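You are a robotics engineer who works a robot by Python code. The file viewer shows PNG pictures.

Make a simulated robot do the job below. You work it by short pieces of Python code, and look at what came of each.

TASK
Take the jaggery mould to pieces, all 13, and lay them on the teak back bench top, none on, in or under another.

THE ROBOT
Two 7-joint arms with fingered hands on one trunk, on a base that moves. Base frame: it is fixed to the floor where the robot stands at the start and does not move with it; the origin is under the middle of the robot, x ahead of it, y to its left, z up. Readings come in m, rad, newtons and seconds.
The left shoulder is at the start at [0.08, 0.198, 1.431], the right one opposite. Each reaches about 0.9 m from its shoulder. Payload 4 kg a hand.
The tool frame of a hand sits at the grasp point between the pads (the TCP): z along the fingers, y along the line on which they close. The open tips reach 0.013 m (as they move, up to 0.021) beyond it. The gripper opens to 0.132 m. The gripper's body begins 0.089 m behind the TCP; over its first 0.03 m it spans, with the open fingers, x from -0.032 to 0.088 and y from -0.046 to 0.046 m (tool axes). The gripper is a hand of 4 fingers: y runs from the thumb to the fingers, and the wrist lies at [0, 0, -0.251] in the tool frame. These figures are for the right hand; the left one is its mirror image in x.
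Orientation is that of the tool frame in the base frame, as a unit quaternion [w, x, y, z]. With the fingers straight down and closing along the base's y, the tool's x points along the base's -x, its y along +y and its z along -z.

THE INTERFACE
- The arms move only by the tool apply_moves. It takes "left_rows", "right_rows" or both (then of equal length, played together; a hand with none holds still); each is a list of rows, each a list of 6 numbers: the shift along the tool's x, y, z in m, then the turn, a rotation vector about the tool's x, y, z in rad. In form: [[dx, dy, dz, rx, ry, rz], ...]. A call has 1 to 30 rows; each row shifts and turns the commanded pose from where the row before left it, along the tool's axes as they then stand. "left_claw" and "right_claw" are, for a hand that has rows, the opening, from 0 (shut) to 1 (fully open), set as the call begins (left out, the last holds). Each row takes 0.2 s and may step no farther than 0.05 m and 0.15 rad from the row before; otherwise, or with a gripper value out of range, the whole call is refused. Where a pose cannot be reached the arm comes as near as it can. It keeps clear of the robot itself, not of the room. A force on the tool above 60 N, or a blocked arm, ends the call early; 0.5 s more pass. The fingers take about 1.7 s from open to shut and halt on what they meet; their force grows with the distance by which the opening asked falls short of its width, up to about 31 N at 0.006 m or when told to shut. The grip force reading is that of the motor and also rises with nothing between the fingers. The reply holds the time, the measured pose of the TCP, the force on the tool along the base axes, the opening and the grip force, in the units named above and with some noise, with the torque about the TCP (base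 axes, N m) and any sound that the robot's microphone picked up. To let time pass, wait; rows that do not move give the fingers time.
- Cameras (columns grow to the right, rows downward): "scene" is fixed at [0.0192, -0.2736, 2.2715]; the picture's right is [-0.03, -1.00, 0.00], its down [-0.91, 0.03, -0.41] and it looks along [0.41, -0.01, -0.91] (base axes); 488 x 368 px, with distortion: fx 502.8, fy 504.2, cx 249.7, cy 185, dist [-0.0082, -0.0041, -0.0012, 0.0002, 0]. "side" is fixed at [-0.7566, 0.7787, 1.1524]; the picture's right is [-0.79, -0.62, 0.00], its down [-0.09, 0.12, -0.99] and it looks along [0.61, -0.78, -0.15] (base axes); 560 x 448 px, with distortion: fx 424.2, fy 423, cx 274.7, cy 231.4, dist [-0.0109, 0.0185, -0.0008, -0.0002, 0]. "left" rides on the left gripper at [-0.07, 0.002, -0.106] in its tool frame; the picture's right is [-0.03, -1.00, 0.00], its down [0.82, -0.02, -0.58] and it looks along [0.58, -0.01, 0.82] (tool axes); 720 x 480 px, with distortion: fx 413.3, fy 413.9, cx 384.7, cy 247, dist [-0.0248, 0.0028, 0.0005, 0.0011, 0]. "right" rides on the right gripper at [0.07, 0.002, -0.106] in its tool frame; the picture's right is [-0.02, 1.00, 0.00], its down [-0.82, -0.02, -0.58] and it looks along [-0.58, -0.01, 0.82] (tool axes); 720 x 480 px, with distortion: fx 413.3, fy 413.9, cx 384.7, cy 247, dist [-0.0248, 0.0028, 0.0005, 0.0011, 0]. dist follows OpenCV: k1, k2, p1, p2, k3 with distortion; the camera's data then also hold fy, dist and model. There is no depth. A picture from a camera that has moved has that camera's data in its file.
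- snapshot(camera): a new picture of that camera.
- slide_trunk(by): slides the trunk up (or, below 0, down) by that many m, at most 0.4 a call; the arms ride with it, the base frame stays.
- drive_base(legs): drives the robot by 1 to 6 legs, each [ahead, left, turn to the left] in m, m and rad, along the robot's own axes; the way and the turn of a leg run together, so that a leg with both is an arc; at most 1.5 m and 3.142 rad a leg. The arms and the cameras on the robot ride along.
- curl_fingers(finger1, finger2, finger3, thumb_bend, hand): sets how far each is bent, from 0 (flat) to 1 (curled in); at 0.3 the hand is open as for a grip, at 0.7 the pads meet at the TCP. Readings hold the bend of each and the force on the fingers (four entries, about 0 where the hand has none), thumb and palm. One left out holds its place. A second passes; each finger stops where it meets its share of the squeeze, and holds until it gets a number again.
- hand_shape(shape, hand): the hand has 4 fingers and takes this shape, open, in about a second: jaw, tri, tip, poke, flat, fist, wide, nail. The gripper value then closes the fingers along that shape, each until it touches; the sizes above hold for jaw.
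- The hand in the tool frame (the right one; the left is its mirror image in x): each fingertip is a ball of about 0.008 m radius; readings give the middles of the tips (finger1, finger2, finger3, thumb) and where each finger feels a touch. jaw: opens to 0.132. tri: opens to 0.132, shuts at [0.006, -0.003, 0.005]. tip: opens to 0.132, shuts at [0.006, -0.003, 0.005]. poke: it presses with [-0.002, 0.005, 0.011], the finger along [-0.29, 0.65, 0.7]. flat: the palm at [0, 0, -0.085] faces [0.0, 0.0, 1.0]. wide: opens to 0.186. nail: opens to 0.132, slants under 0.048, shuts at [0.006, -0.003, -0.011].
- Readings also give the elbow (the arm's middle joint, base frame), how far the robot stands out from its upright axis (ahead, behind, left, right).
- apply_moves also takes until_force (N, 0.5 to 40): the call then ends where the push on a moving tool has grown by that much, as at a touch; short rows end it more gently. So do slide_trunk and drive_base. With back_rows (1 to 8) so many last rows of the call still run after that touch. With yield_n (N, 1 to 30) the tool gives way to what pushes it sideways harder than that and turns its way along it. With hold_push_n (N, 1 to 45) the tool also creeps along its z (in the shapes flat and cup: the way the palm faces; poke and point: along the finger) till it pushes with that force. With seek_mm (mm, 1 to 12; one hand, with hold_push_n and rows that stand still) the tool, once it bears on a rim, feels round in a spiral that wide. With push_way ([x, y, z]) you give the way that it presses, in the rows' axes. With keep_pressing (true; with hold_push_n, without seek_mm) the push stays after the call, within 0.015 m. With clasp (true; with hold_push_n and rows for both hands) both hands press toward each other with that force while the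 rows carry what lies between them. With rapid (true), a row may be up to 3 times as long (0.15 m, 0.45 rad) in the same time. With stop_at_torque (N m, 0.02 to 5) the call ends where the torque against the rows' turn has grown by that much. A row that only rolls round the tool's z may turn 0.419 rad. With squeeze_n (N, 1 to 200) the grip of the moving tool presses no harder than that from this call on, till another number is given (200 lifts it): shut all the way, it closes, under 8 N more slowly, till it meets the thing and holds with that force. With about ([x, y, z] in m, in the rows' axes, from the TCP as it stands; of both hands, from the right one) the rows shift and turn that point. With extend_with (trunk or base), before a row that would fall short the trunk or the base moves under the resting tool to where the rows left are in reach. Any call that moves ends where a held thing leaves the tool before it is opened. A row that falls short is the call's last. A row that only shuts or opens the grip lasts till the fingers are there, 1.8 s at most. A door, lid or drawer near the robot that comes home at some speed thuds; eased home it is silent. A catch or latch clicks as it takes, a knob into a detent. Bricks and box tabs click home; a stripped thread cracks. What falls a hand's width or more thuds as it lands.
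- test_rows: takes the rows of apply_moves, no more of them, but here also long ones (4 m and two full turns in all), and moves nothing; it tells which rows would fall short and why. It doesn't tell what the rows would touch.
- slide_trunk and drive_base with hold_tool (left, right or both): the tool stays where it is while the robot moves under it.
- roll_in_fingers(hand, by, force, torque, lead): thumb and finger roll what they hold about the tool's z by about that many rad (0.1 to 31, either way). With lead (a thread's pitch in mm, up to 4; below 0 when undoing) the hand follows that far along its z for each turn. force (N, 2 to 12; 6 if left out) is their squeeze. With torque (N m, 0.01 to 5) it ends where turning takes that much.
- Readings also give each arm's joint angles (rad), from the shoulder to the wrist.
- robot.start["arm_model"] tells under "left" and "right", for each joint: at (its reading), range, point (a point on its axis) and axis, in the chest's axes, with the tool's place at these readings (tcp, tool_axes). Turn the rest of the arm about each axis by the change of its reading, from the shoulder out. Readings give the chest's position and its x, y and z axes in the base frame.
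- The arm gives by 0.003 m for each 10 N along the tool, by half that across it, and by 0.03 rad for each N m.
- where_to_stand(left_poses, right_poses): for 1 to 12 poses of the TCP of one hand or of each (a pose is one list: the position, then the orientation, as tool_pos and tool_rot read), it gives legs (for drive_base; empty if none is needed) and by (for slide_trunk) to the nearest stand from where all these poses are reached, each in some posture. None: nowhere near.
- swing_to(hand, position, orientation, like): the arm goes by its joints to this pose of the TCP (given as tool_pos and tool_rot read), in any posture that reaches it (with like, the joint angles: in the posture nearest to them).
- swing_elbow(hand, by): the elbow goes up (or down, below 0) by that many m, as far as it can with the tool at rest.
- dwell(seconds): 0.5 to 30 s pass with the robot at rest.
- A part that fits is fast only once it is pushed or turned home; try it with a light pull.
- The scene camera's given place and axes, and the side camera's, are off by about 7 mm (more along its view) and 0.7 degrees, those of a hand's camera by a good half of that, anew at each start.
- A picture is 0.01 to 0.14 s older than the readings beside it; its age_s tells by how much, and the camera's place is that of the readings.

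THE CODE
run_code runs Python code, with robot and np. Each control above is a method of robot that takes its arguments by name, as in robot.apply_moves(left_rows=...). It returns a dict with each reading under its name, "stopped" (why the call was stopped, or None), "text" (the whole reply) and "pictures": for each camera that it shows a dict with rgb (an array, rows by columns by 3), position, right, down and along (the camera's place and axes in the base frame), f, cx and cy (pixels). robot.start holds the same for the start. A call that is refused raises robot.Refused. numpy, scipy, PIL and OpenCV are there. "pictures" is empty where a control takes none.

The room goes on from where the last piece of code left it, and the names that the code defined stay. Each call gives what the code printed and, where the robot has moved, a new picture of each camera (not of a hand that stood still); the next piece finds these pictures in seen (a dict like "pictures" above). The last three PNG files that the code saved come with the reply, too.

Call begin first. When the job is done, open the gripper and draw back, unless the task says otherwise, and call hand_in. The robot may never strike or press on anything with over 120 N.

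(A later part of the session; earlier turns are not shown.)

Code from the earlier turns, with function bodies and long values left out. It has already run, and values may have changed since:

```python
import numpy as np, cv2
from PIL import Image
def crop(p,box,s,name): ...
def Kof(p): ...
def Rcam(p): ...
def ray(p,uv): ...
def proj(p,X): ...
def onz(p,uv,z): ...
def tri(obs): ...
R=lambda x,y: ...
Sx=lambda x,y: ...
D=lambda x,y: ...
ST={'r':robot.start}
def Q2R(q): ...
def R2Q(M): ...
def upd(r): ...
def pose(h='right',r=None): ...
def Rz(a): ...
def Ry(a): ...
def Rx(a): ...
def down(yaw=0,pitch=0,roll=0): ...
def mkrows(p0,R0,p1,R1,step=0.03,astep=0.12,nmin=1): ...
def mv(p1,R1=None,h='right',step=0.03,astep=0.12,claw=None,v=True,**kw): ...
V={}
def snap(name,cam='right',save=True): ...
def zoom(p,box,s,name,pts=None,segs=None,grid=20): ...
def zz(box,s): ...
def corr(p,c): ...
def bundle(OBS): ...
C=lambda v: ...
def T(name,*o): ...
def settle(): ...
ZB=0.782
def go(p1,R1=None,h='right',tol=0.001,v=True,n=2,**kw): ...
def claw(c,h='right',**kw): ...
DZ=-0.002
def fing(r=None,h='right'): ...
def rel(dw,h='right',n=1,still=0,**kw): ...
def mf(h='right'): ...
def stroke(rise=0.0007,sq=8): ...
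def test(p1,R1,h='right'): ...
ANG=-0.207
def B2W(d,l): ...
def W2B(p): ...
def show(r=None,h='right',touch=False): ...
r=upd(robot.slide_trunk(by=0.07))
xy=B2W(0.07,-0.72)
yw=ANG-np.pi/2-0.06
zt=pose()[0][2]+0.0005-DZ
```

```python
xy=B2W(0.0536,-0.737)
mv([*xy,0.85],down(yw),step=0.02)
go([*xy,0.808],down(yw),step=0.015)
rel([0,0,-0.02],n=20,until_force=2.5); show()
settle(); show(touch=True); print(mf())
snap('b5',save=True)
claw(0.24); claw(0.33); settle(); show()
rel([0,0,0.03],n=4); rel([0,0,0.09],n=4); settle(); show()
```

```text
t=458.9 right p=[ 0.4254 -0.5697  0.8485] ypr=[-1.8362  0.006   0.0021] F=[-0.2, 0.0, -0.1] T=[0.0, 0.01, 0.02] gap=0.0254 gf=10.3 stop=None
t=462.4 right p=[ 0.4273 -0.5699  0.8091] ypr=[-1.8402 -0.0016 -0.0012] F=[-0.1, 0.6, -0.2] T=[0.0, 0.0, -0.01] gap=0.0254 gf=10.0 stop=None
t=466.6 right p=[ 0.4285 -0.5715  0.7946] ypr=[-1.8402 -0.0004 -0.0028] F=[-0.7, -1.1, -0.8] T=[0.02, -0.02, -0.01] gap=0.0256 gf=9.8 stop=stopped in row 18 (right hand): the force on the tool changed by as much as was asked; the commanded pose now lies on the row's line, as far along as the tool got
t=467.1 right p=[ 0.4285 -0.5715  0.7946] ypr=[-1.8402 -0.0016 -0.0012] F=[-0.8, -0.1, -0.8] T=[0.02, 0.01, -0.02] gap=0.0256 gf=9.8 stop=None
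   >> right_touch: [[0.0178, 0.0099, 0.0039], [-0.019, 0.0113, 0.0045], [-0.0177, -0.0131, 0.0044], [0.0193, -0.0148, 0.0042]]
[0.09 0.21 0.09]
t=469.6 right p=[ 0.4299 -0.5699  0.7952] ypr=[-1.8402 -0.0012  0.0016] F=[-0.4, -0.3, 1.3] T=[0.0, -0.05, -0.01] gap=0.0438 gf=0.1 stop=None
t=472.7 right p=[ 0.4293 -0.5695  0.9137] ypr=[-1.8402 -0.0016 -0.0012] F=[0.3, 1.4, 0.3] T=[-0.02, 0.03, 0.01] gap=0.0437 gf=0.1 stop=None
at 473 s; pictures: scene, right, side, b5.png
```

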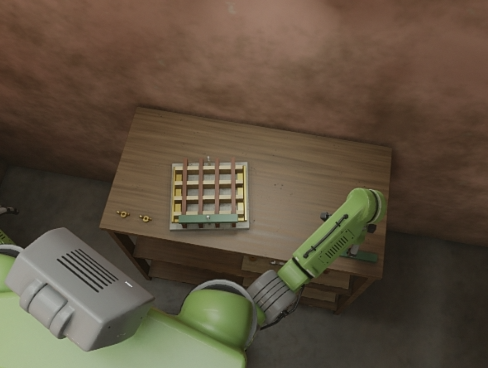

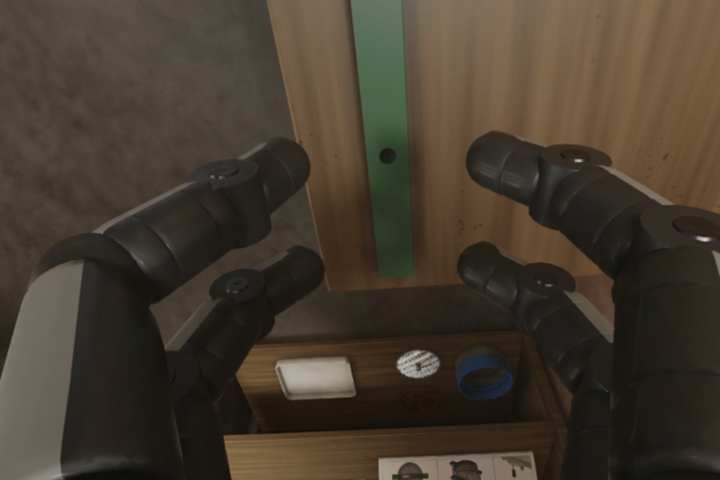

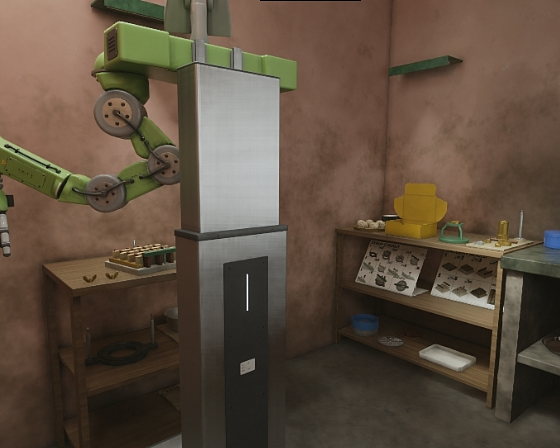

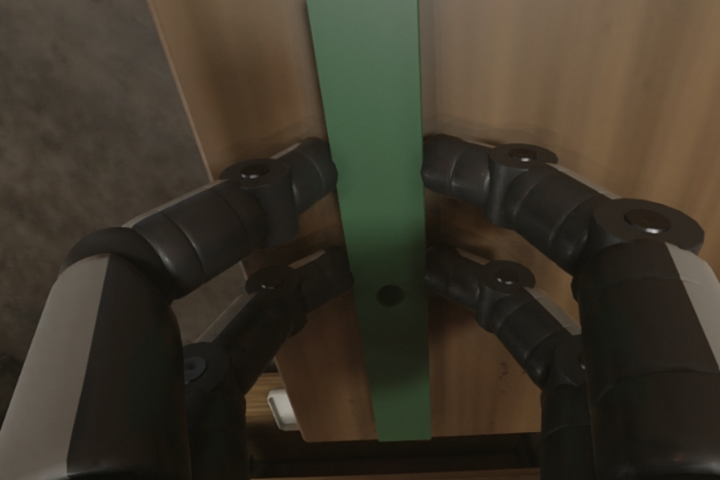

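```python
claw(0.28)
g=np.array([0.524,-0.1792+0.0245])
print(test([*g,0.915],down(-np.pi/2-0.005)))
mv([*g,0.915],down(-np.pi/2-0.005),step=0.03)
go([*g,0.872],down(-np.pi/2-0.005),step=0.015)
print(ST['r']['right_joint angles'])
snap('b6',save=True)
r=rel([0,0,-0.018],n=18,until_force=2.5); show()
settle(); show(touch=True)
if abs(pose()[0][2]-0.8575)<0.002:
    claw(0.0,squeeze_n=10); settle(); show(touch=True); fing()
    for i in range(3):
        r=rel([0,0,0.012],n=6,still=3,until_force=6); show(); print(r.get('right_mean force'))
        if r['stopped']: break
snap('b7',save=False)
```

```text
every row is in reach
t=478.1 right p=[ 0.5236 -0.1566  0.9151] ypr=[-1.5736 -0.0028  0.    ] F=[0.5, -0.7, -0.3] T=[0.0, -0.03, 0.03] gap=0.0366 gf=0.0 stop=None
t=479.8 right p=[ 0.5245 -0.1543  0.8717] ypr=[-1.5736 -0.0028  0.    ] F=[0.6, -0.2, 0.5] T=[0.01, -0.02, -0.01] gap=0.0366 gf=0.0 stop=None
[-0.4, -0.471, 1.398, 0.967, 0.927, -2.424, 1.136]
t=484.1 right p=[ 0.5255 -0.1523  0.8577] ypr=[-1.5821  0.0028 -0.0028] F=[0.4, -0.5, 0.6] T=[-0.05, -0.01, -0.03] gap=0.0365 gf=0.0 stop=stopped in row 18 (right hand): the force on the tool changed by as much as was asked; the commanded pose now lies on the row's line, as far along as the tool got
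t=484.6 right p=[ 0.5254 -0.1521  0.8577] ypr=[-1.5821  0.0028 -0.0028] F=[0.0, -0.3, 0.4] T=[-0.07, -0.02, -0.04] gap=0.0365 gf=0.0 stop=None
   >> right_touch: [-, [-0.0188, 0.0265, 0.0138], -, -]
t=486.4 right p=[ 0.5253 -0.152   0.8574] ypr=[-1.5821  0.0042 -0.0014] F=[-0.6, -0.3, 0.2] T=[-0.01, 0.0, -0.04] gap=0.0196 gf=10.1 stop=None
   >> right_touch: [[0.0186, 0.0128, 0.0061], [-0.0184, 0.0124, 0.0057], [-0.0184, -0.0119, 0.0056], [0.0184, -0.0109, 0.005]]
  tips [[0.0184, 0.0183, 0.0051], [-0.0179, 0.0175, 0.0046], [-0.0178, -0.0163, 0.0049], [0.0178, -0.0164, 0.0051]] ff [9.3, 8.1, 8.5, 0.0, 8.7, 0.0] meanF [-0.11, -0.16, 0.24]
t=488.4 right p=[ 0.5247 -0.1534  0.8681] ypr=[-1.5821  0.0042 -0.0014] F=[-0.5, -0.4, -1.1] T=[0.04, -0.03, -0.03] gap=0.0197 gf=10.2 stop=None
[-1.08, -0.04, -0.85]
t=490.4 right p=[ 0.5252 -0.1522  0.8815] ypr=[-1.5821  0.0042 -0.0014] F=[0.3, 0.2, -0.7] T=[0.05, -0.02, -0.02] gap=0.0197 gf=10.0 stop=None
[-0.68, 0.26, -0.64]
t=492.4 right p=[ 0.5265 -0.152   0.8915] ypr=[-1.5821  0.0042 -0.0014] F=[0.4, -0.3, -0.5] T=[-0.02, 0.02, 0.02] gap=0.0197 gf=9.6 stop=None
[-0.01, -0.34, -0.72]
at 492 s; pictures: scene, right, side, b6.png
```

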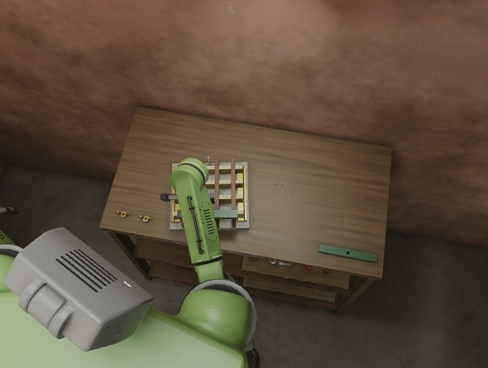

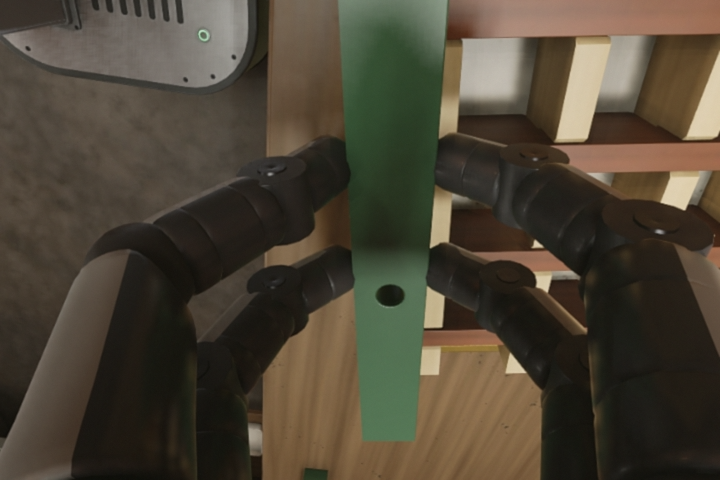

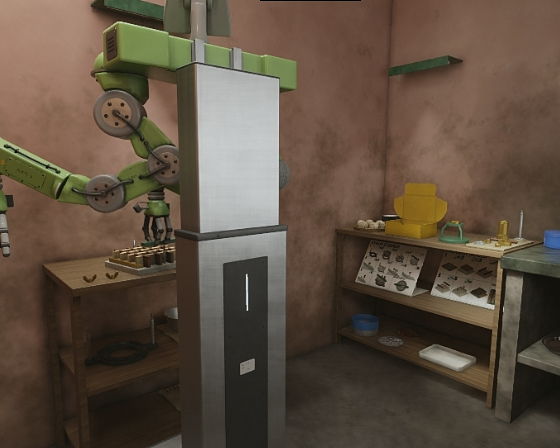

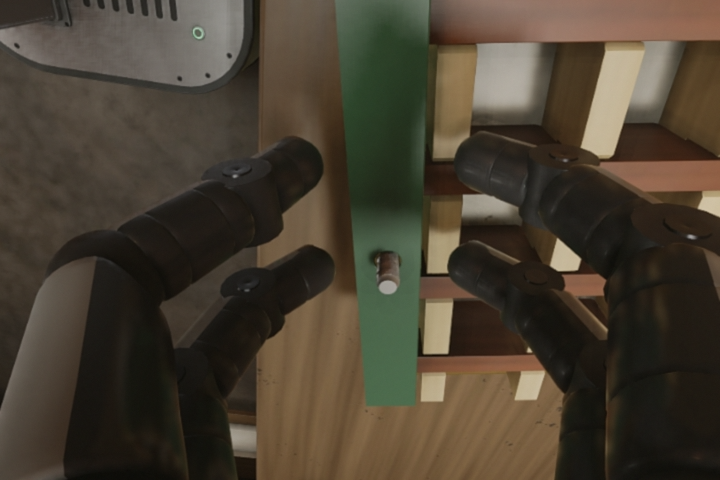

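```python
rel([0,0,0.02],n=2)
xy=B2W(0.05,-0.539); yw=ANG-np.pi/2+0.01
print(test([*xy,0.91],down(yw)))
mv([*xy,0.91],down(yw),step=0.025); settle(); show()
snap('b8',save=False)
zt=pose()[0][2]+0.0005-DZ
for q in [(362,441),(415,441),(390,295),(339,0),(448,0)]: print('bar',W2B(onz(C('b8'),q,zt)))
go([*xy,0.87],down(yw),step=0.015); snap('b9',save=False)
```

```text
every row is in reach
t=495.9 right p=[ 0.4653 -0.3773  0.9108] ypr=[-1.7634  0.0041 -0.0018] F=[0.4, -0.4, -0.9] T=[0.01, 0.01, -0.02] gap=0.0197 gf=10.4 stop=None
t=496.4 right p=[ 0.4654 -0.3773  0.9107] ypr=[-1.7634  0.0028 -0.0003] F=[0.3, 0.5, -0.2] T=[0.01, 0.03, -0.02] gap=0.0197 gf=10.2 stop=None
bar [ 0.0353 -0.6574]
bar [ 0.0596 -0.6577]
bar [ 0.0483 -0.5691]
bar [ 0.0373 -0.4839]
bar [ 0.0611 -0.4841]
t=500.2 right p=[ 0.4673 -0.3764  0.8703] ypr=[-1.769  -0.0038  0.0046] F=[0.4, 0.4, -0.5] T=[-0.01, 0.01, 0.02] gap=0.0197 gf=9.9 stop=None
at 500 s; pictures: scene, right, side
```

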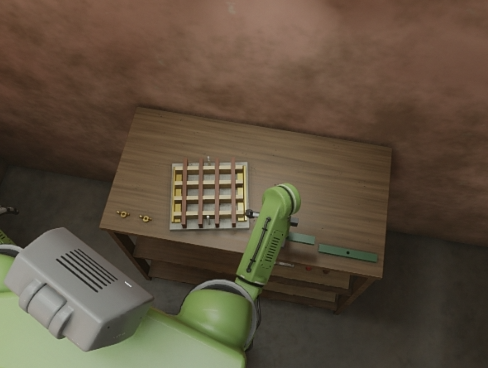

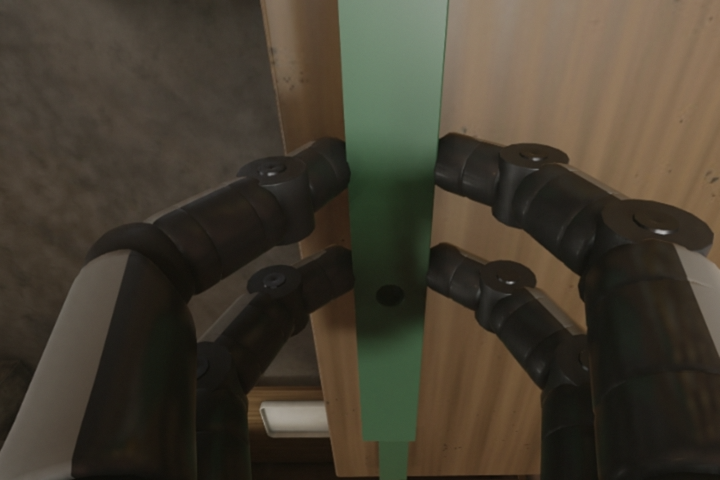

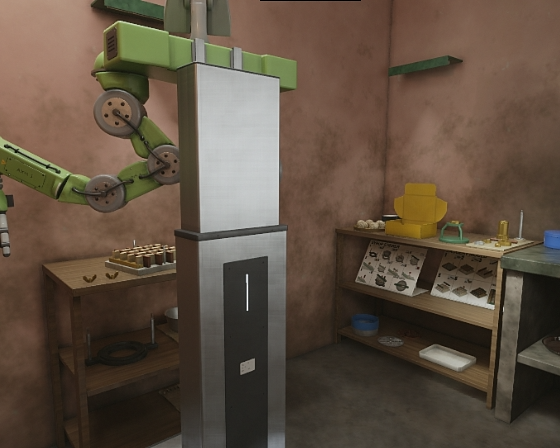

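```python
go([*xy,0.808],down(yw),step=0.012,until_force=5)
rel([0,0,-0.02],n=20,until_force=2.5); show()
settle(); show(touch=True); print(mf())
snap('b10',save=True)
if pose()[0][2]<0.798:
    claw(0.22); claw(0.33); settle(); show()
    rel([0,0,0.03],n=4); rel([0,0,0.10],n=4); settle(); show()
    claw(1.0)
    print(test([0.52,-0.18,0.95],down(0)))
    go([0.52,-0.18,0.95],down(0))
    snap('m2',save=False); zoom('m2',(170,0,630,400),2.5,'a.png')
```

```text
t=506.2 right p=[ 0.466  -0.3751  0.808 ] ypr=[-1.769  -0.0015 -0.0013] F=[0.2, 0.9, -0.6] T=[-0.03, 0.0, 0.0] gap=0.0197 gf=10.1 stop=None
t=510.1 right p=[ 0.4651 -0.3754  0.7939] ypr=[-1.769  -0.0018 -0.0041] F=[-0.6, -0.8, 0.1] T=[-0.01, 0.0, 0.01] gap=0.0197 gf=10.3 stop=stopped in row 17 (right hand): the force on the tool changed by as much as was asked; the commanded pose now lies on the row's line, as far along as the tool got
t=510.7 right p=[ 0.465  -0.3752  0.7938] ypr=[-1.769  -0.0015 -0.0013] F=[-0.2, 0.4, 0.3] T=[0.04, 0.01, 0.02] gap=0.0198 gf=9.5 stop=None
   >> right_touch: [[0.019, 0.0128, 0.0053], [-0.0181, 0.0116, 0.0047], [-0.0191, -0.0119, 0.0055], [0.017, -0.0117, 0.006]]
[-0.29 -0.01 -0.05]
t=513.6 right p=[ 0.465  -0.3751  0.7943] ypr=[-1.769  -0.0015 -0.0013] F=[0.2, -0.4, 0.7] T=[0.0, -0.13, -0.01] gap=0.0454 gf=0.0 stop=None
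t=516.7 right p=[ 0.4628 -0.3747  0.9254] ypr=[-1.769  -0.0015 -0.0013] F=[-0.7, -0.4, -0.2] T=[0.03, 0.02, 0.03] gap=0.0441 gf=0.2 stop=None
every row is in reach
t=524.0 right p=[ 0.5194 -0.1799  0.951 ] ypr=[ 0.002 -0.004  0.002] F=[0.4, 0.3, 0.5] T=[0.0, -0.01, 0.02] gap=0.131 gf=0.1 stop=None
at 524 s; pictures: scene, right, side, b10.png, a.png
```

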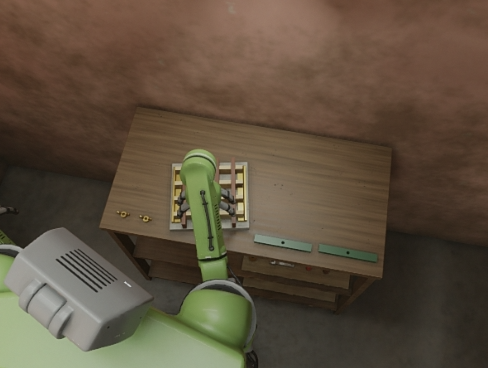

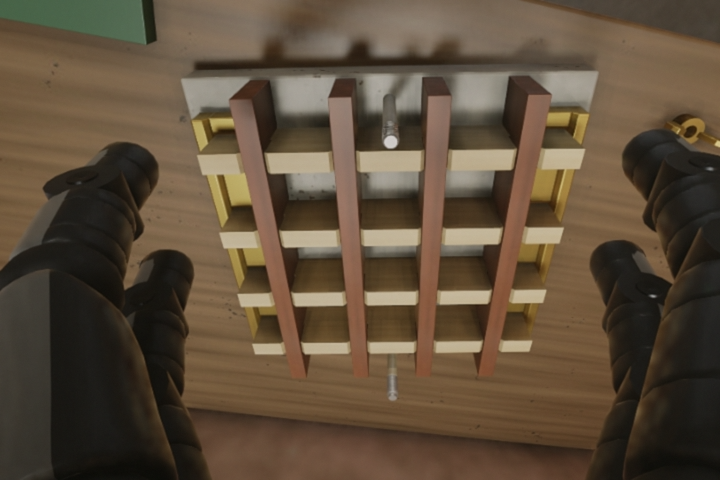

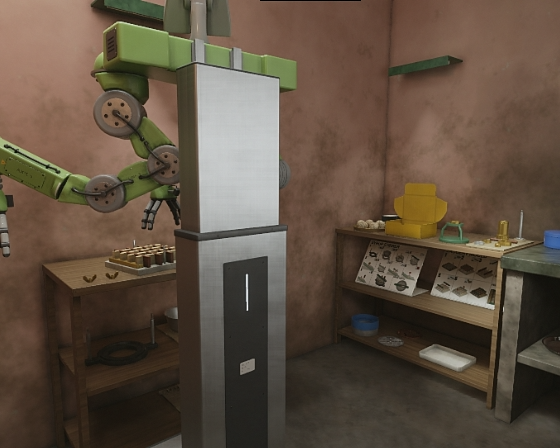

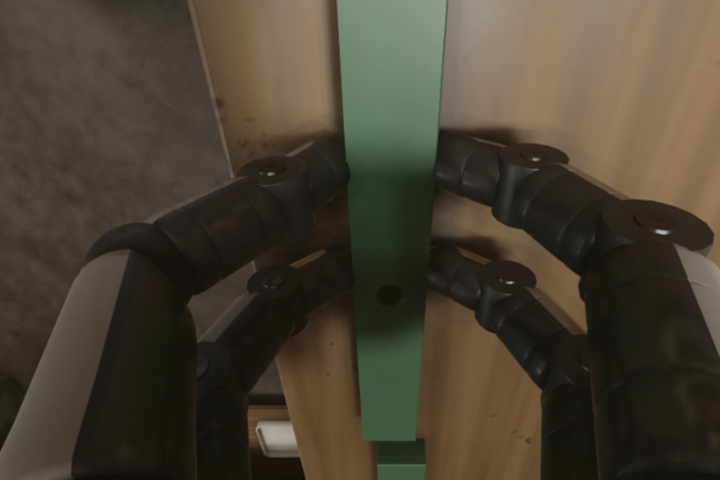

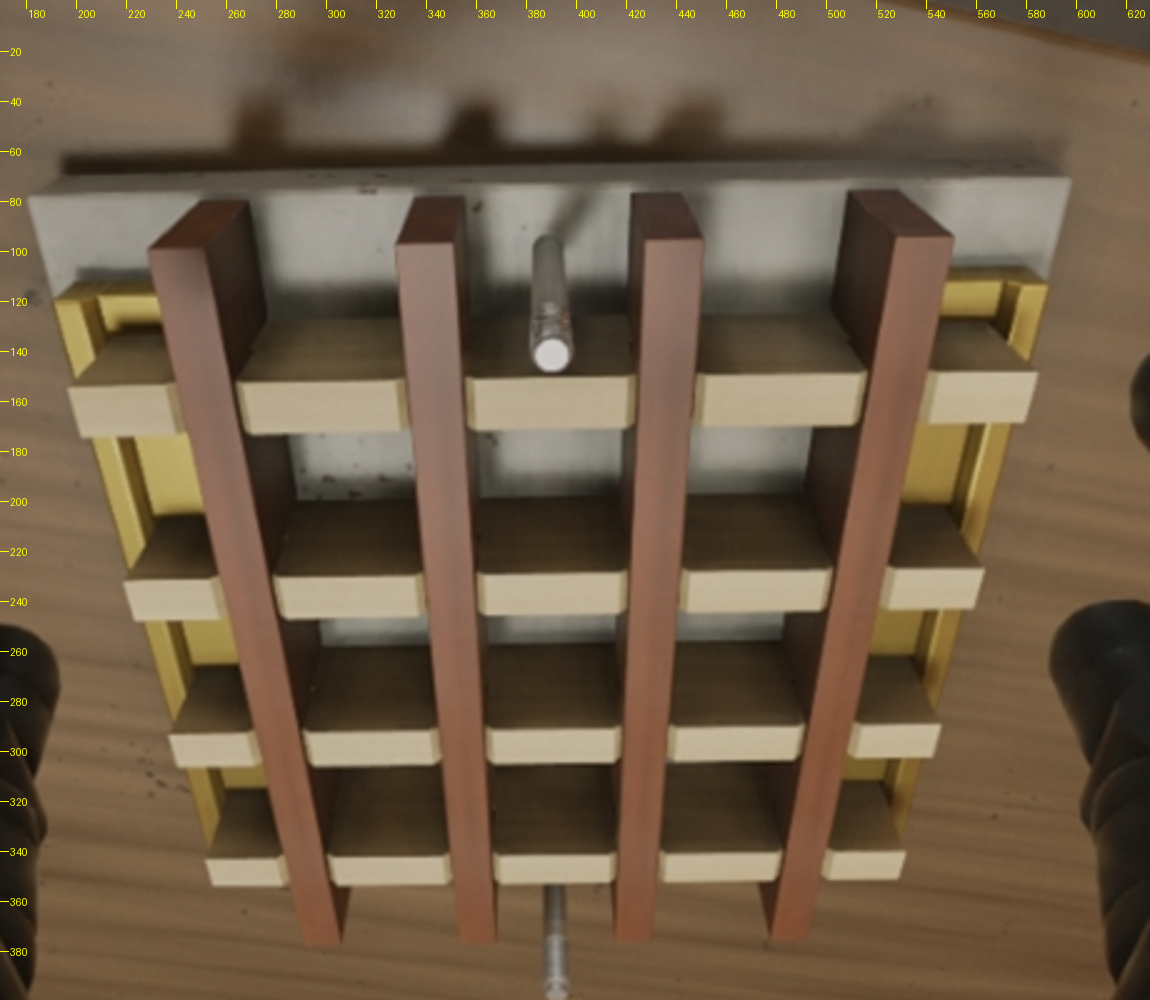

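```python
zm=zz((170,0),2.5)
near=[((149,249),(205,248)),((396,243),(454,242)),((644,240),(703,239)),((895,237),(954,237))]
far=[((305,946),(341,945)),((461,943),(496,943)),((615,941),(650,941)),((771,940),(806,939))]
RED=[]
for n,f in zip(near,far):
    a=np.mean([onz(C('m2'),zm(*q),0.8485) for q in n],0); b=np.mean([onz(C('m2'),zm(*q),0.8485) for q in f],0)
    print(a,b,np.arctan2(b[1]-a[1],b[0]-a[0])); RED.append((a,b))
for q in [(479,573),(481,613),(488,729),(490,763)]: print('cream',onz(C('m2'),zm(*q),0.8465))
YM=-0.005
claw(0.15)
g=np.array([0.5955,-0.2535])
mv([*g,0.90],down(YM)); go([*g,0.866],down(YM),step=0.015)
snap('r1',save=False)
def tipsw(h='right'):
    p,M=pose(h); return np.array([p+M@np.array(t) for t in ST['r'][h+'_fingertips']])
print(tipsw())
zoom('r1',(240,60,540,360),3,'a.png',pts=proj(C('r1'),[[g[0]-0.018,g[1],0.8485],[g[0]+0.018,g[1],0.8485],[g[0],g[1],0.8485]]))
```

```text
[ 0.5106 -0.2526  0.8485] [ 0.726  -0.2539  0.8485] -0.005859968645638357
[ 0.5108 -0.2037  0.8485] [ 0.7258 -0.2046  0.8485] -0.004214857424971849
[ 0.5112 -0.155   0.8485] [ 0.7261 -0.156   0.8485] -0.004591479026139712
[ 0.5116 -0.1058  0.8485] [ 0.7267 -0.1068  0.8485] -0.004581586236537748
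cream [ 0.589  -0.1972  0.8465]
cream [ 0.6007 -0.1974  0.8465]
cream [ 0.6385 -0.1974  0.8465]
cream [ 0.6508 -0.1975  0.8465]
t=528.0 right p=[ 0.5939 -0.2542  0.8995] ypr=[-0.008  0.002 -0.006] F=[0.7, 0.1, 0.4] T=[0.05, 0.0, 0.01] gap=0.0198 gf=0.1 stop=None
t=529.6 right p=[ 0.5959 -0.2543  0.8657] ypr=[-0.004  0.     0.002] F=[0.6, 0.4, 0.4] T=[0.01, -0.01, -0.03] gap=0.0198 gf=0.1 stop=None
[[ 0.578  -0.2369  0.8606]
 [ 0.6141 -0.2362  0.862 ]
 [ 0.6137 -0.2718  0.8609]
 [ 0.5776 -0.2716  0.8609]]
at 530 s; pictures: scene, right, side, a.png
```

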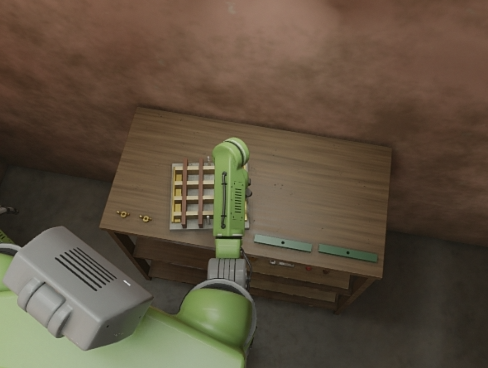

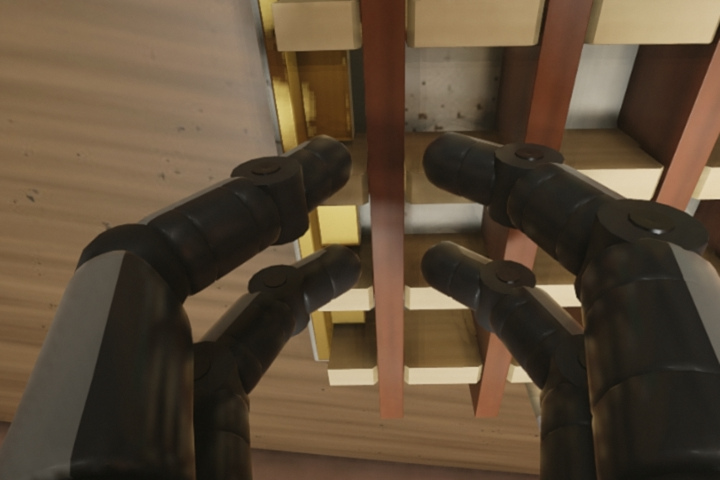

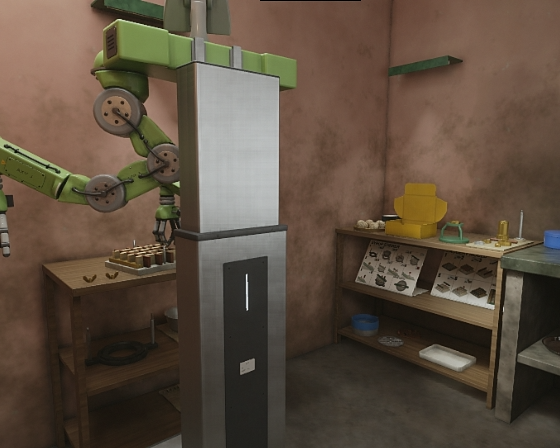

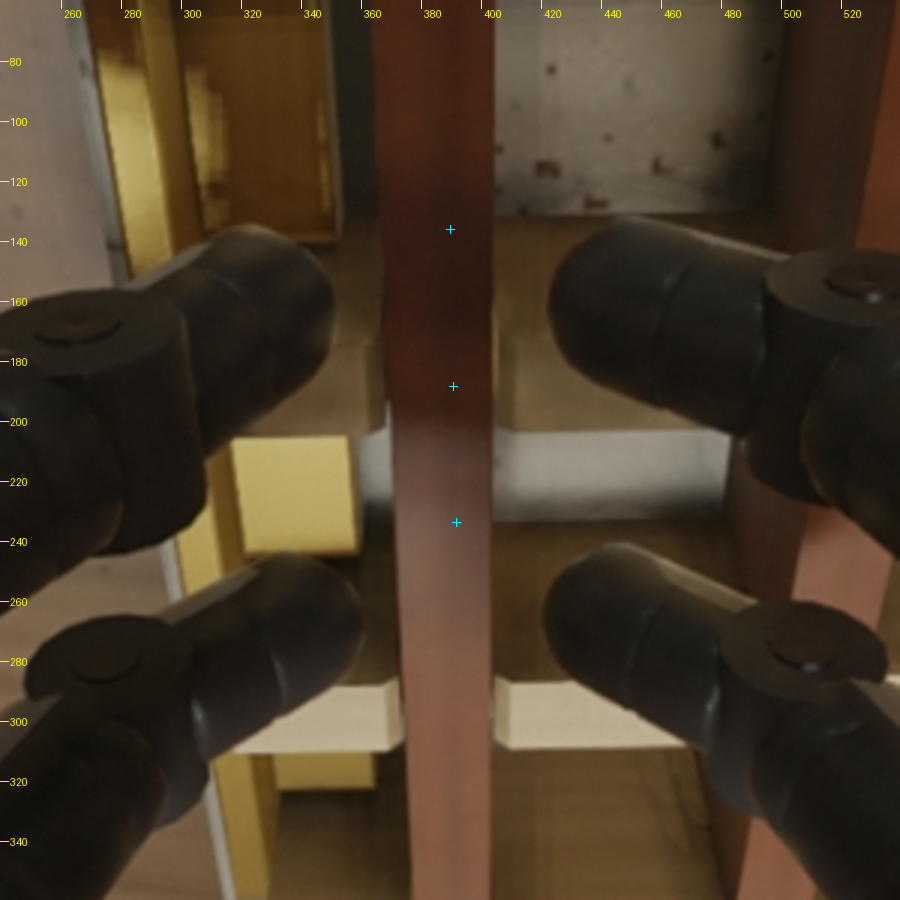

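```python
def descend(z,uf=3):
    dz=z-pose()[0][2]; n=min(30,max(2,int(abs(dz)/0.0012)))
    r=rel([0,0,dz],n=n,until_force=uf); show(); s=r['stopped']; settle(); show(touch=True); return s
s=descend(0.8445)
snap('r2',save=True)
if pose()[0][2]<0.8475:
    claw(0.0,squeeze_n=12); settle(); show(touch=True); fing()
    for i in range(3):
        r=rel([0,0,0.01],n=5,still=3,until_force=6); show(); print(r.get('right_mean force'))
        if r['stopped']: break
snap('r3',save=False)
```

```text
t=533.4 right p=[ 0.5982 -0.2539  0.8456] ypr=[-0.004  0.     0.002] F=[0.1, 0.2, 0.2] T=[0.0, -0.02, -0.01] gap=0.0198 gf=0.1 stop=None
t=533.9 right p=[ 0.598  -0.2539  0.8456] ypr=[-0.004  0.     0.002] F=[-0.6, 0.0, 0.2] T=[0.03, 0.0, -0.01] gap=0.0198 gf=0.0 stop=None
t=535.6 right p=[ 0.598  -0.2541  0.8453] ypr=[-0.004  0.     0.002] F=[0.6, 0.1, -0.2] T=[0.0, 0.02, 0.0] gap=0.0092 gf=11.9 stop=None
   >> right_touch: [[0.0172, 0.0056, 0.0047], [-0.0186, 0.0064, 0.0049], [-0.0187, -0.0066, 0.0057], [0.0193, -0.0062, 0.0041]]
  tips [[0.0182, 0.0111, 0.005], [-0.0184, 0.0103, 0.0053], [-0.0174, -0.0116, 0.0046], [0.0189, -0.0116, 0.005]] ff [10.7, 10.4, 11.0, 0.0, 10.5, 0.1] meanF [-0.37, -0.44, -0.24]
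t=537.4 right p=[ 0.5951 -0.2529  0.8564] ypr=[-0.004  0.     0.002] F=[0.2, -0.7, -0.9] T=[-0.02, -0.01, 0.03] gap=0.0092 gf=12.1 stop=None
[0.1, -0.15, -0.57]
t=539.2 right p=[ 0.5957 -0.2547  0.8652] ypr=[-0.004  0.     0.002] F=[0.5, 0.5, -0.5] T=[-0.02, 0.03, 0.0] gap=0.0092 gf=11.5 stop=None
[-0.15, -0.09, -0.66]
t=541.0 right p=[ 0.5967 -0.2536  0.8754] ypr=[-0.004  0.     0.002] F=[0.3, 0.2, -1.3] T=[0.02, 0.03, 0.0] gap=0.0092 gf=12.0 stop=None
[0.28, -0.19, -0.61]
at 541 s; pictures: scene, right, side, r2.png
```

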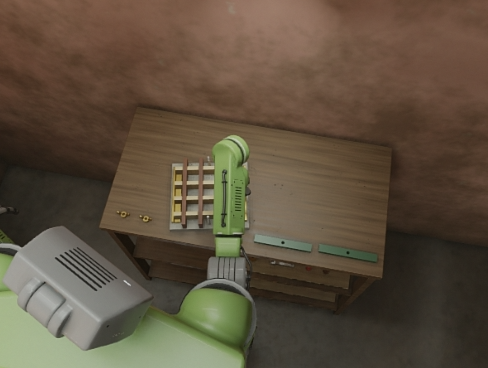

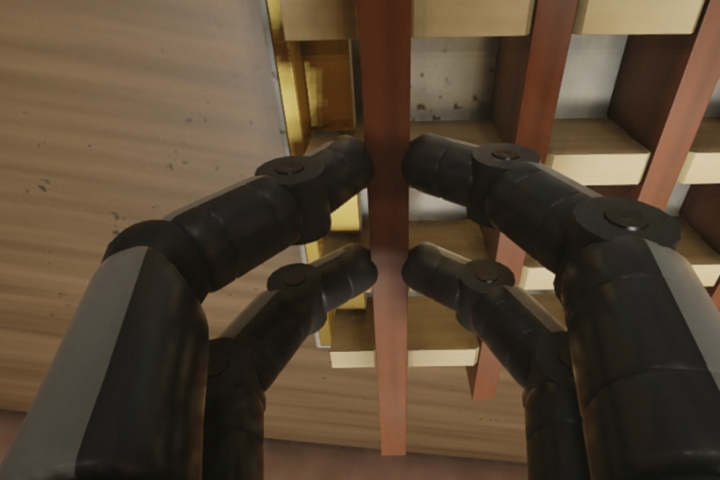

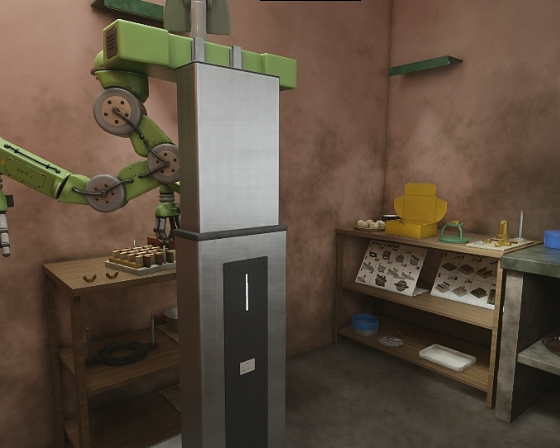

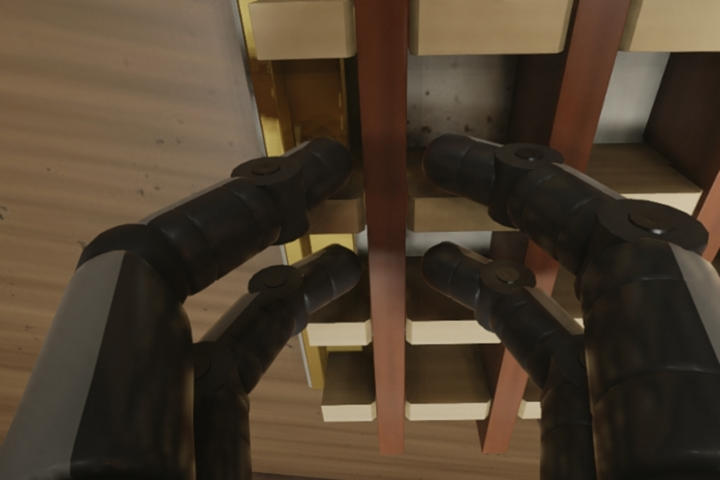

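```python
rel([0,0,0.06],n=6); show()
xy=B2W(0.178,-0.825); yw=ANG
print(test([*xy,0.93],down(yw)))
mv([*xy,0.93],down(yw),step=0.02); settle(); show(); snap('r4',save=True)
print(test([*xy,0.82],down(yw)))
go([*xy,0.84],down(yw),step=0.015); print(ST['r']['right_joint angles'])
snap('r5',save=False)
```

```text
t=542.7 right p=[ 0.5957 -0.2539  0.9368] ypr=[-0.004  0.     0.002] F=[0.1, 0.2, -1.1] T=[-0.01, 0.02, -0.02] gap=0.0092 gf=12.1 stop=None
every row is in reach
t=548.0 right p=[ 0.5315 -0.6819  0.9277] ypr=[-0.2043  0.      0.    ] F=[-1.2, -0.2, -0.8] T=[-0.01, 0.02, -0.01] gap=0.0092 gf=11.7 stop=None
t=548.5 right p=[ 0.5318 -0.6818  0.928 ] ypr=[-0.2043  0.      0.    ] F=[1.5, 0.0, -0.7] T=[0.02, 0.04, 0.0] gap=0.0092 gf=11.6 stop=None
every row is in reach
t=550.7 right p=[ 0.532  -0.6828  0.8399] ypr=[-0.2043  0.      0.    ] F=[-0.5, 0.7, -1.1] T=[0.02, 0.01, -0.01] gap=0.0091 gf=12.2 stop=None
[0.674, 0.761, 0.33, 0.513, 0.641, -1.958, -1.593]
at 551 s; pictures: scene, right, side, r4.png
```

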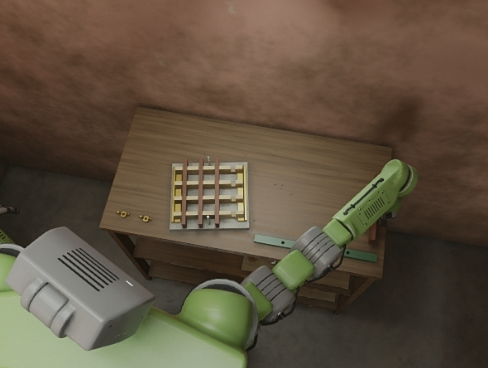

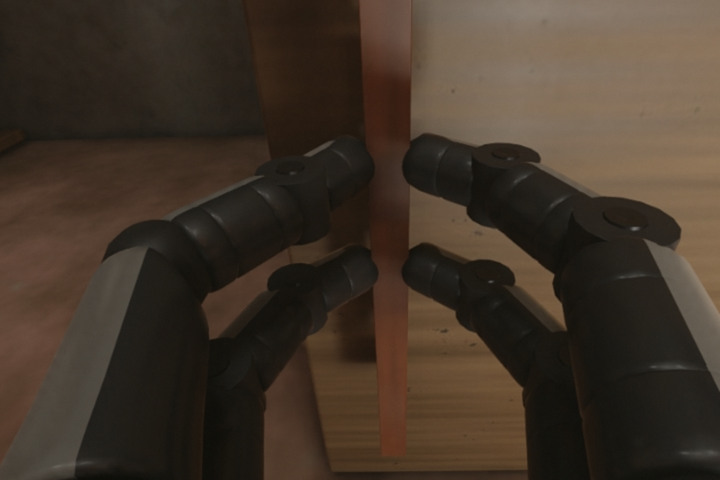

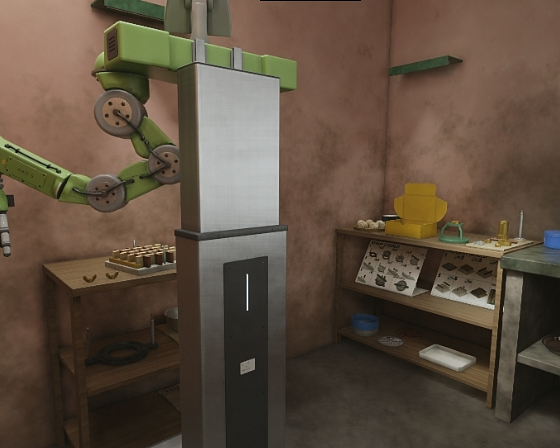

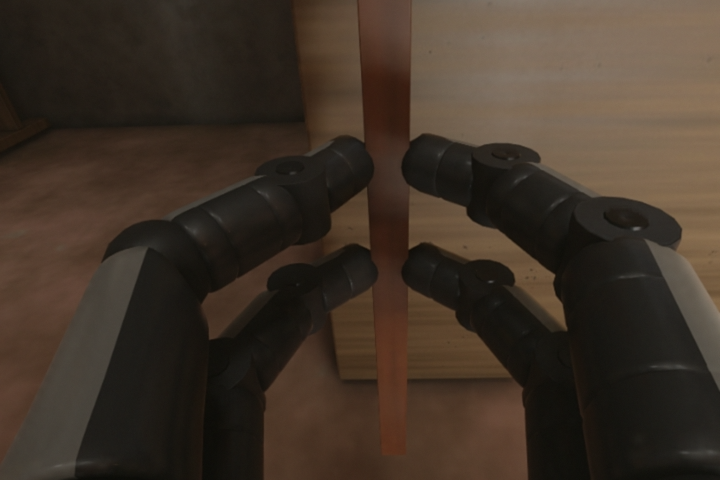

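```python
r=rel([0,0,-0.024],n=24,until_force=2.5); show()
settle(); show(touch=True); print(mf())
snap('r6',save=False)
if r['stopped'] and pose()[0][2]<0.828:
    claw(0.12); settle(); claw(0.2); settle(); show(touch=True)
    snap('r7',save=True)
    rel([0,0,0.024],n=6,until_force=3); show(); rel([0,0,0.08],n=4); settle(); show()
```

```text
t=555.4 right p=[ 0.5313 -0.6826  0.8221] ypr=[-0.2043  0.      0.    ] F=[0.1, 0.1, 0.5] T=[0.0, 0.0, 0.0] gap=0.0091 gf=12.2 stop=stopped in row 21 (right hand): the force on the tool changed by as much as was asked; the commanded pose now lies on the row's line, as far along as the tool got
t=556.0 right p=[ 0.5313 -0.6826  0.8221] ypr=[-0.2043  0.      0.    ] F=[0.3, 0.0, 0.4] T=[0.01, 0.01, -0.02] gap=0.0091 gf=11.9 stop=None
   >> right_touch: [[0.0172, 0.0059, 0.0046], [-0.018, 0.0061, 0.0049], [-0.018, -0.0061, 0.0051], [0.0185, -0.0054, 0.0042]]
[-0.02 -0.23  0.97]
t=558.8 right p=[ 0.5314 -0.6827  0.8217] ypr=[-0.2043  0.      0.    ] F=[0.0, 0.1, -1.0] T=[-0.01, 0.01, 0.01] gap=0.0266 gf=0.2 stop=None
t=560.5 right p=[ 0.5309 -0.6818  0.8459] ypr=[-0.2043  0.      0.    ] F=[-0.4, 0.0, 0.1] T=[-0.02, -0.02, 0.01] gap=0.0266 gf=0.0 stop=None
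t=562.3 right p=[ 0.5304 -0.6812  0.9266] ypr=[-0.2043  0.      0.    ] F=[0.1, -0.4, 0.1] T=[0.0, -0.03, 0.02] gap=0.0266 gf=0.2 stop=None
at 562 s; pictures: scene, right, side, r7.png
```

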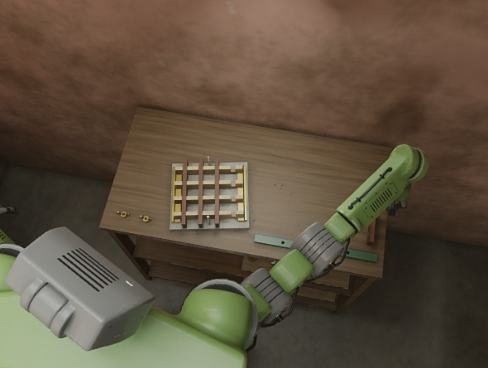

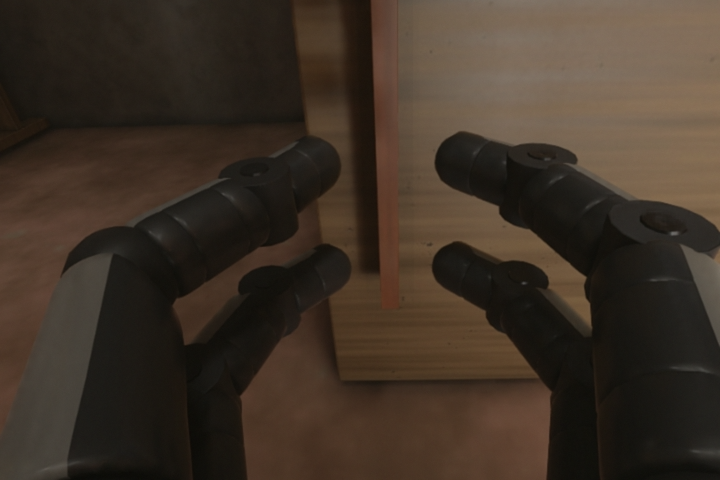

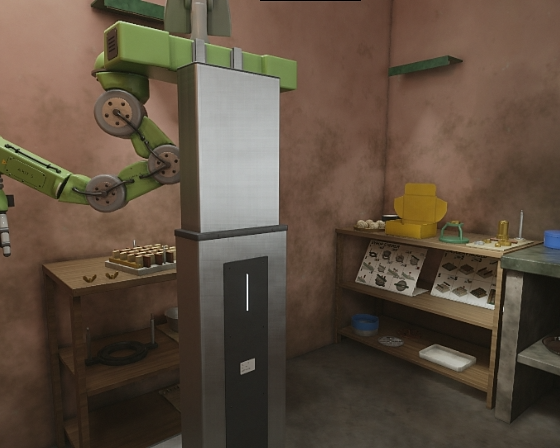

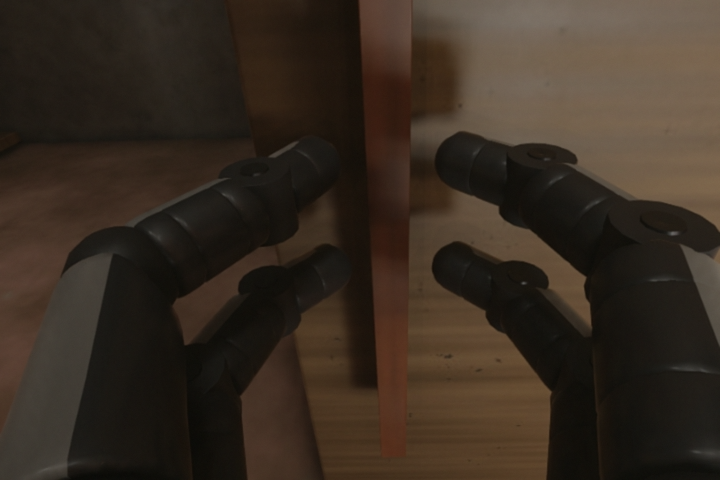

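```python
def pick(g,yaw,zg,name,zlift=0.935):
    claw(0.15)
    t=test([*g,0.93],down(yaw)); assert t.startswith('every'),t
    mv([*g,0.93],down(yaw),step=0.03,v=False)
    go([*g,zg+0.02],down(yaw),step=0.015)
    descend(zg); snap(name+'a',save=False)
    if pose()[0][2]>zg+0.003: print('too high'); return False
    claw(0.0,squeeze_n=12); settle(); show(touch=True)
    ff=ST['r']['right_finger forces']; print(ff)
    if not(0.006<ST['r']['right_finger_gap']<0.016) or min(ff[0],ff[1],ff[2],ff[4])<3: print('odd grip'); return False
    for i in range(3):
        r=rel([0,0,0.01],n=5,still=3,until_force=6); print(pose()[0],r.get('right_mean force'),r['stopped'])
        if r['stopped'] or r['right_mean force'][2]<-3: return False
    r=rel([0,0,zlift-pose()[0][2]],n=6); settle(); show(); snap(name+'b',save=False)
    return not r['stopped']
def carry(xy,yaw,name):
    t=test([*xy,0.93],down(yaw)); assert t.startswith('every'),t
    r=mv([*xy,0.93],down(yaw),step=0.02,astep=0.08)
    if r['stopped']: return False
    t=test([*xy,0.818],down(yaw)); assert t.startswith('every'),t
    settle(); snap(name+'c',save=False)
    r=go([*xy,0.84],down(yaw),step=0.012,until_force=5); snap(name+'d',save=False)
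    return not r['stopped']
def put(name):
    r=rel([0,0,-0.027],n=27,until_force=2.5); show()
    settle(); print(mf())
    if not(r['stopped'] and pose()[0][2]<0.826): print('no proper touch'); return False
    claw(0.12); settle(); claw(0.19); settle(); show(touch=True); snap(name+'e',save=False)
    r=rel([0,0,0.024],n=6,until_force=3)
    if r['stopped']: show(); return False
    rel([0,0,0.08],n=4); settle(); show(); return True
def strip(names,out='a.png'):
    ims=[V[n]['rgb'][:,120:660] for n in names if n in V]
    while len(ims)%2: ims.append(np.zeros_like(ims[0]))
    Image.fromarray(np.vstack([np.hstack(ims[i:i+2]) for i in range(0,len(ims),2)])).save(out)
ok=pick(np.array([0.5945,-0.2045]),YM,0.8445,'R2') and carry(B2W(0.178,-0.765),ANG,'R2') and put('R2')
print(ok); strip(['R2a','R2b','R2d','R2e'])
```

```text
t=570.6 right p=[ 0.5939 -0.2046  0.8648] ypr=[0.    0.    0.004] F=[-1.0, -0.6, -1.0] T=[0.0, -0.02, -0.01] gap=0.0204 gf=0.0 stop=None
t=574.3 right p=[ 0.5941 -0.2033  0.842 ] ypr=[0.    0.    0.004] F=[-0.3, 0.1, -0.4] T=[0.0, 0.0, 0.02] gap=0.0204 gf=0.0 stop=None
t=574.8 right p=[ 0.594  -0.2034  0.8421] ypr=[0.    0.    0.004] F=[-0.3, 0.5, 0.5] T=[-0.01, -0.02, -0.02] gap=0.0204 gf=0.0 stop=None
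t=576.6 right p=[ 0.594  -0.2034  0.8419] ypr=[0.    0.    0.004] F=[0.8, -0.6, 0.1] T=[-0.02, 0.0, 0.0] gap=0.0086 gf=11.5 stop=None
   >> right_touch: [[0.0177, 0.0062, 0.0053], [-0.0182, 0.006, 0.0045], [-0.0186, -0.0059, 0.0047], [0.0176, -0.0053, 0.0056]]
[10.7, 10.1, 9.9, 0.1, 10.9, 0.0]
[ 0.5931 -0.2046  0.8521] [-0.05, -0.05, -0.5] None
[ 0.594  -0.204   0.8628] [0.2, -0.07, -0.48] None
[ 0.5947 -0.2025  0.8706] [-0.12, -0.36, -0.85] None
t=584.2 right p=[ 0.5931 -0.2045  0.937 ] ypr=[0.    0.    0.004] F=[-0.1, 0.3, -0.2] T=[0.03, 0.03, 0.01] gap=0.0086 gf=11.7 stop=None
t=589.7 right p=[ 0.5431 -0.6227  0.9309] ypr=[-0.2125 -0.0064 -0.0033] F=[0.1, 0.5, -1.2] T=[-0.02, -0.01, 0.0] gap=0.0086 gf=11.3 stop=None
t=596.9 right p=[ 0.5436 -0.6229  0.8405] ypr=[-0.2063  0.      0.    ] F=[0.4, -0.7, -0.2] T=[-0.02, 0.01, -0.02] gap=0.0085 gf=12.2 stop=None
t=602.2 right p=[ 0.5446 -0.624   0.8194] ypr=[-0.2063 -0.002   0.0002] F=[0.1, 1.2, 0.9] T=[0.0, -0.03, 0.02] gap=0.0084 gf=12.5 stop=stopped in row 24 (right hand): the force on the tool changed by as much as was asked; the commanded pose now lies on the row's line, as far along as the tool got
[-0.09  0.04  0.62]
t=605.6 right p=[ 0.5448 -0.624   0.8193] ypr=[-0.2063  0.      0.    ] F=[0.4, 0.4, -0.1] T=[0.0, 0.0, -0.04] gap=0.0248 gf=0.1 stop=None
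t=609.2 right p=[ 0.5433 -0.6229  0.9242] ypr=[-0.2063  0.      0.    ] F=[0.4, 0.3, -0.9] T=[0.01, 0.0, 0.01] gap=0.0248 gf=0.1 stop=None
True
at 609 s; pictures: scene, right, side, a.png
```

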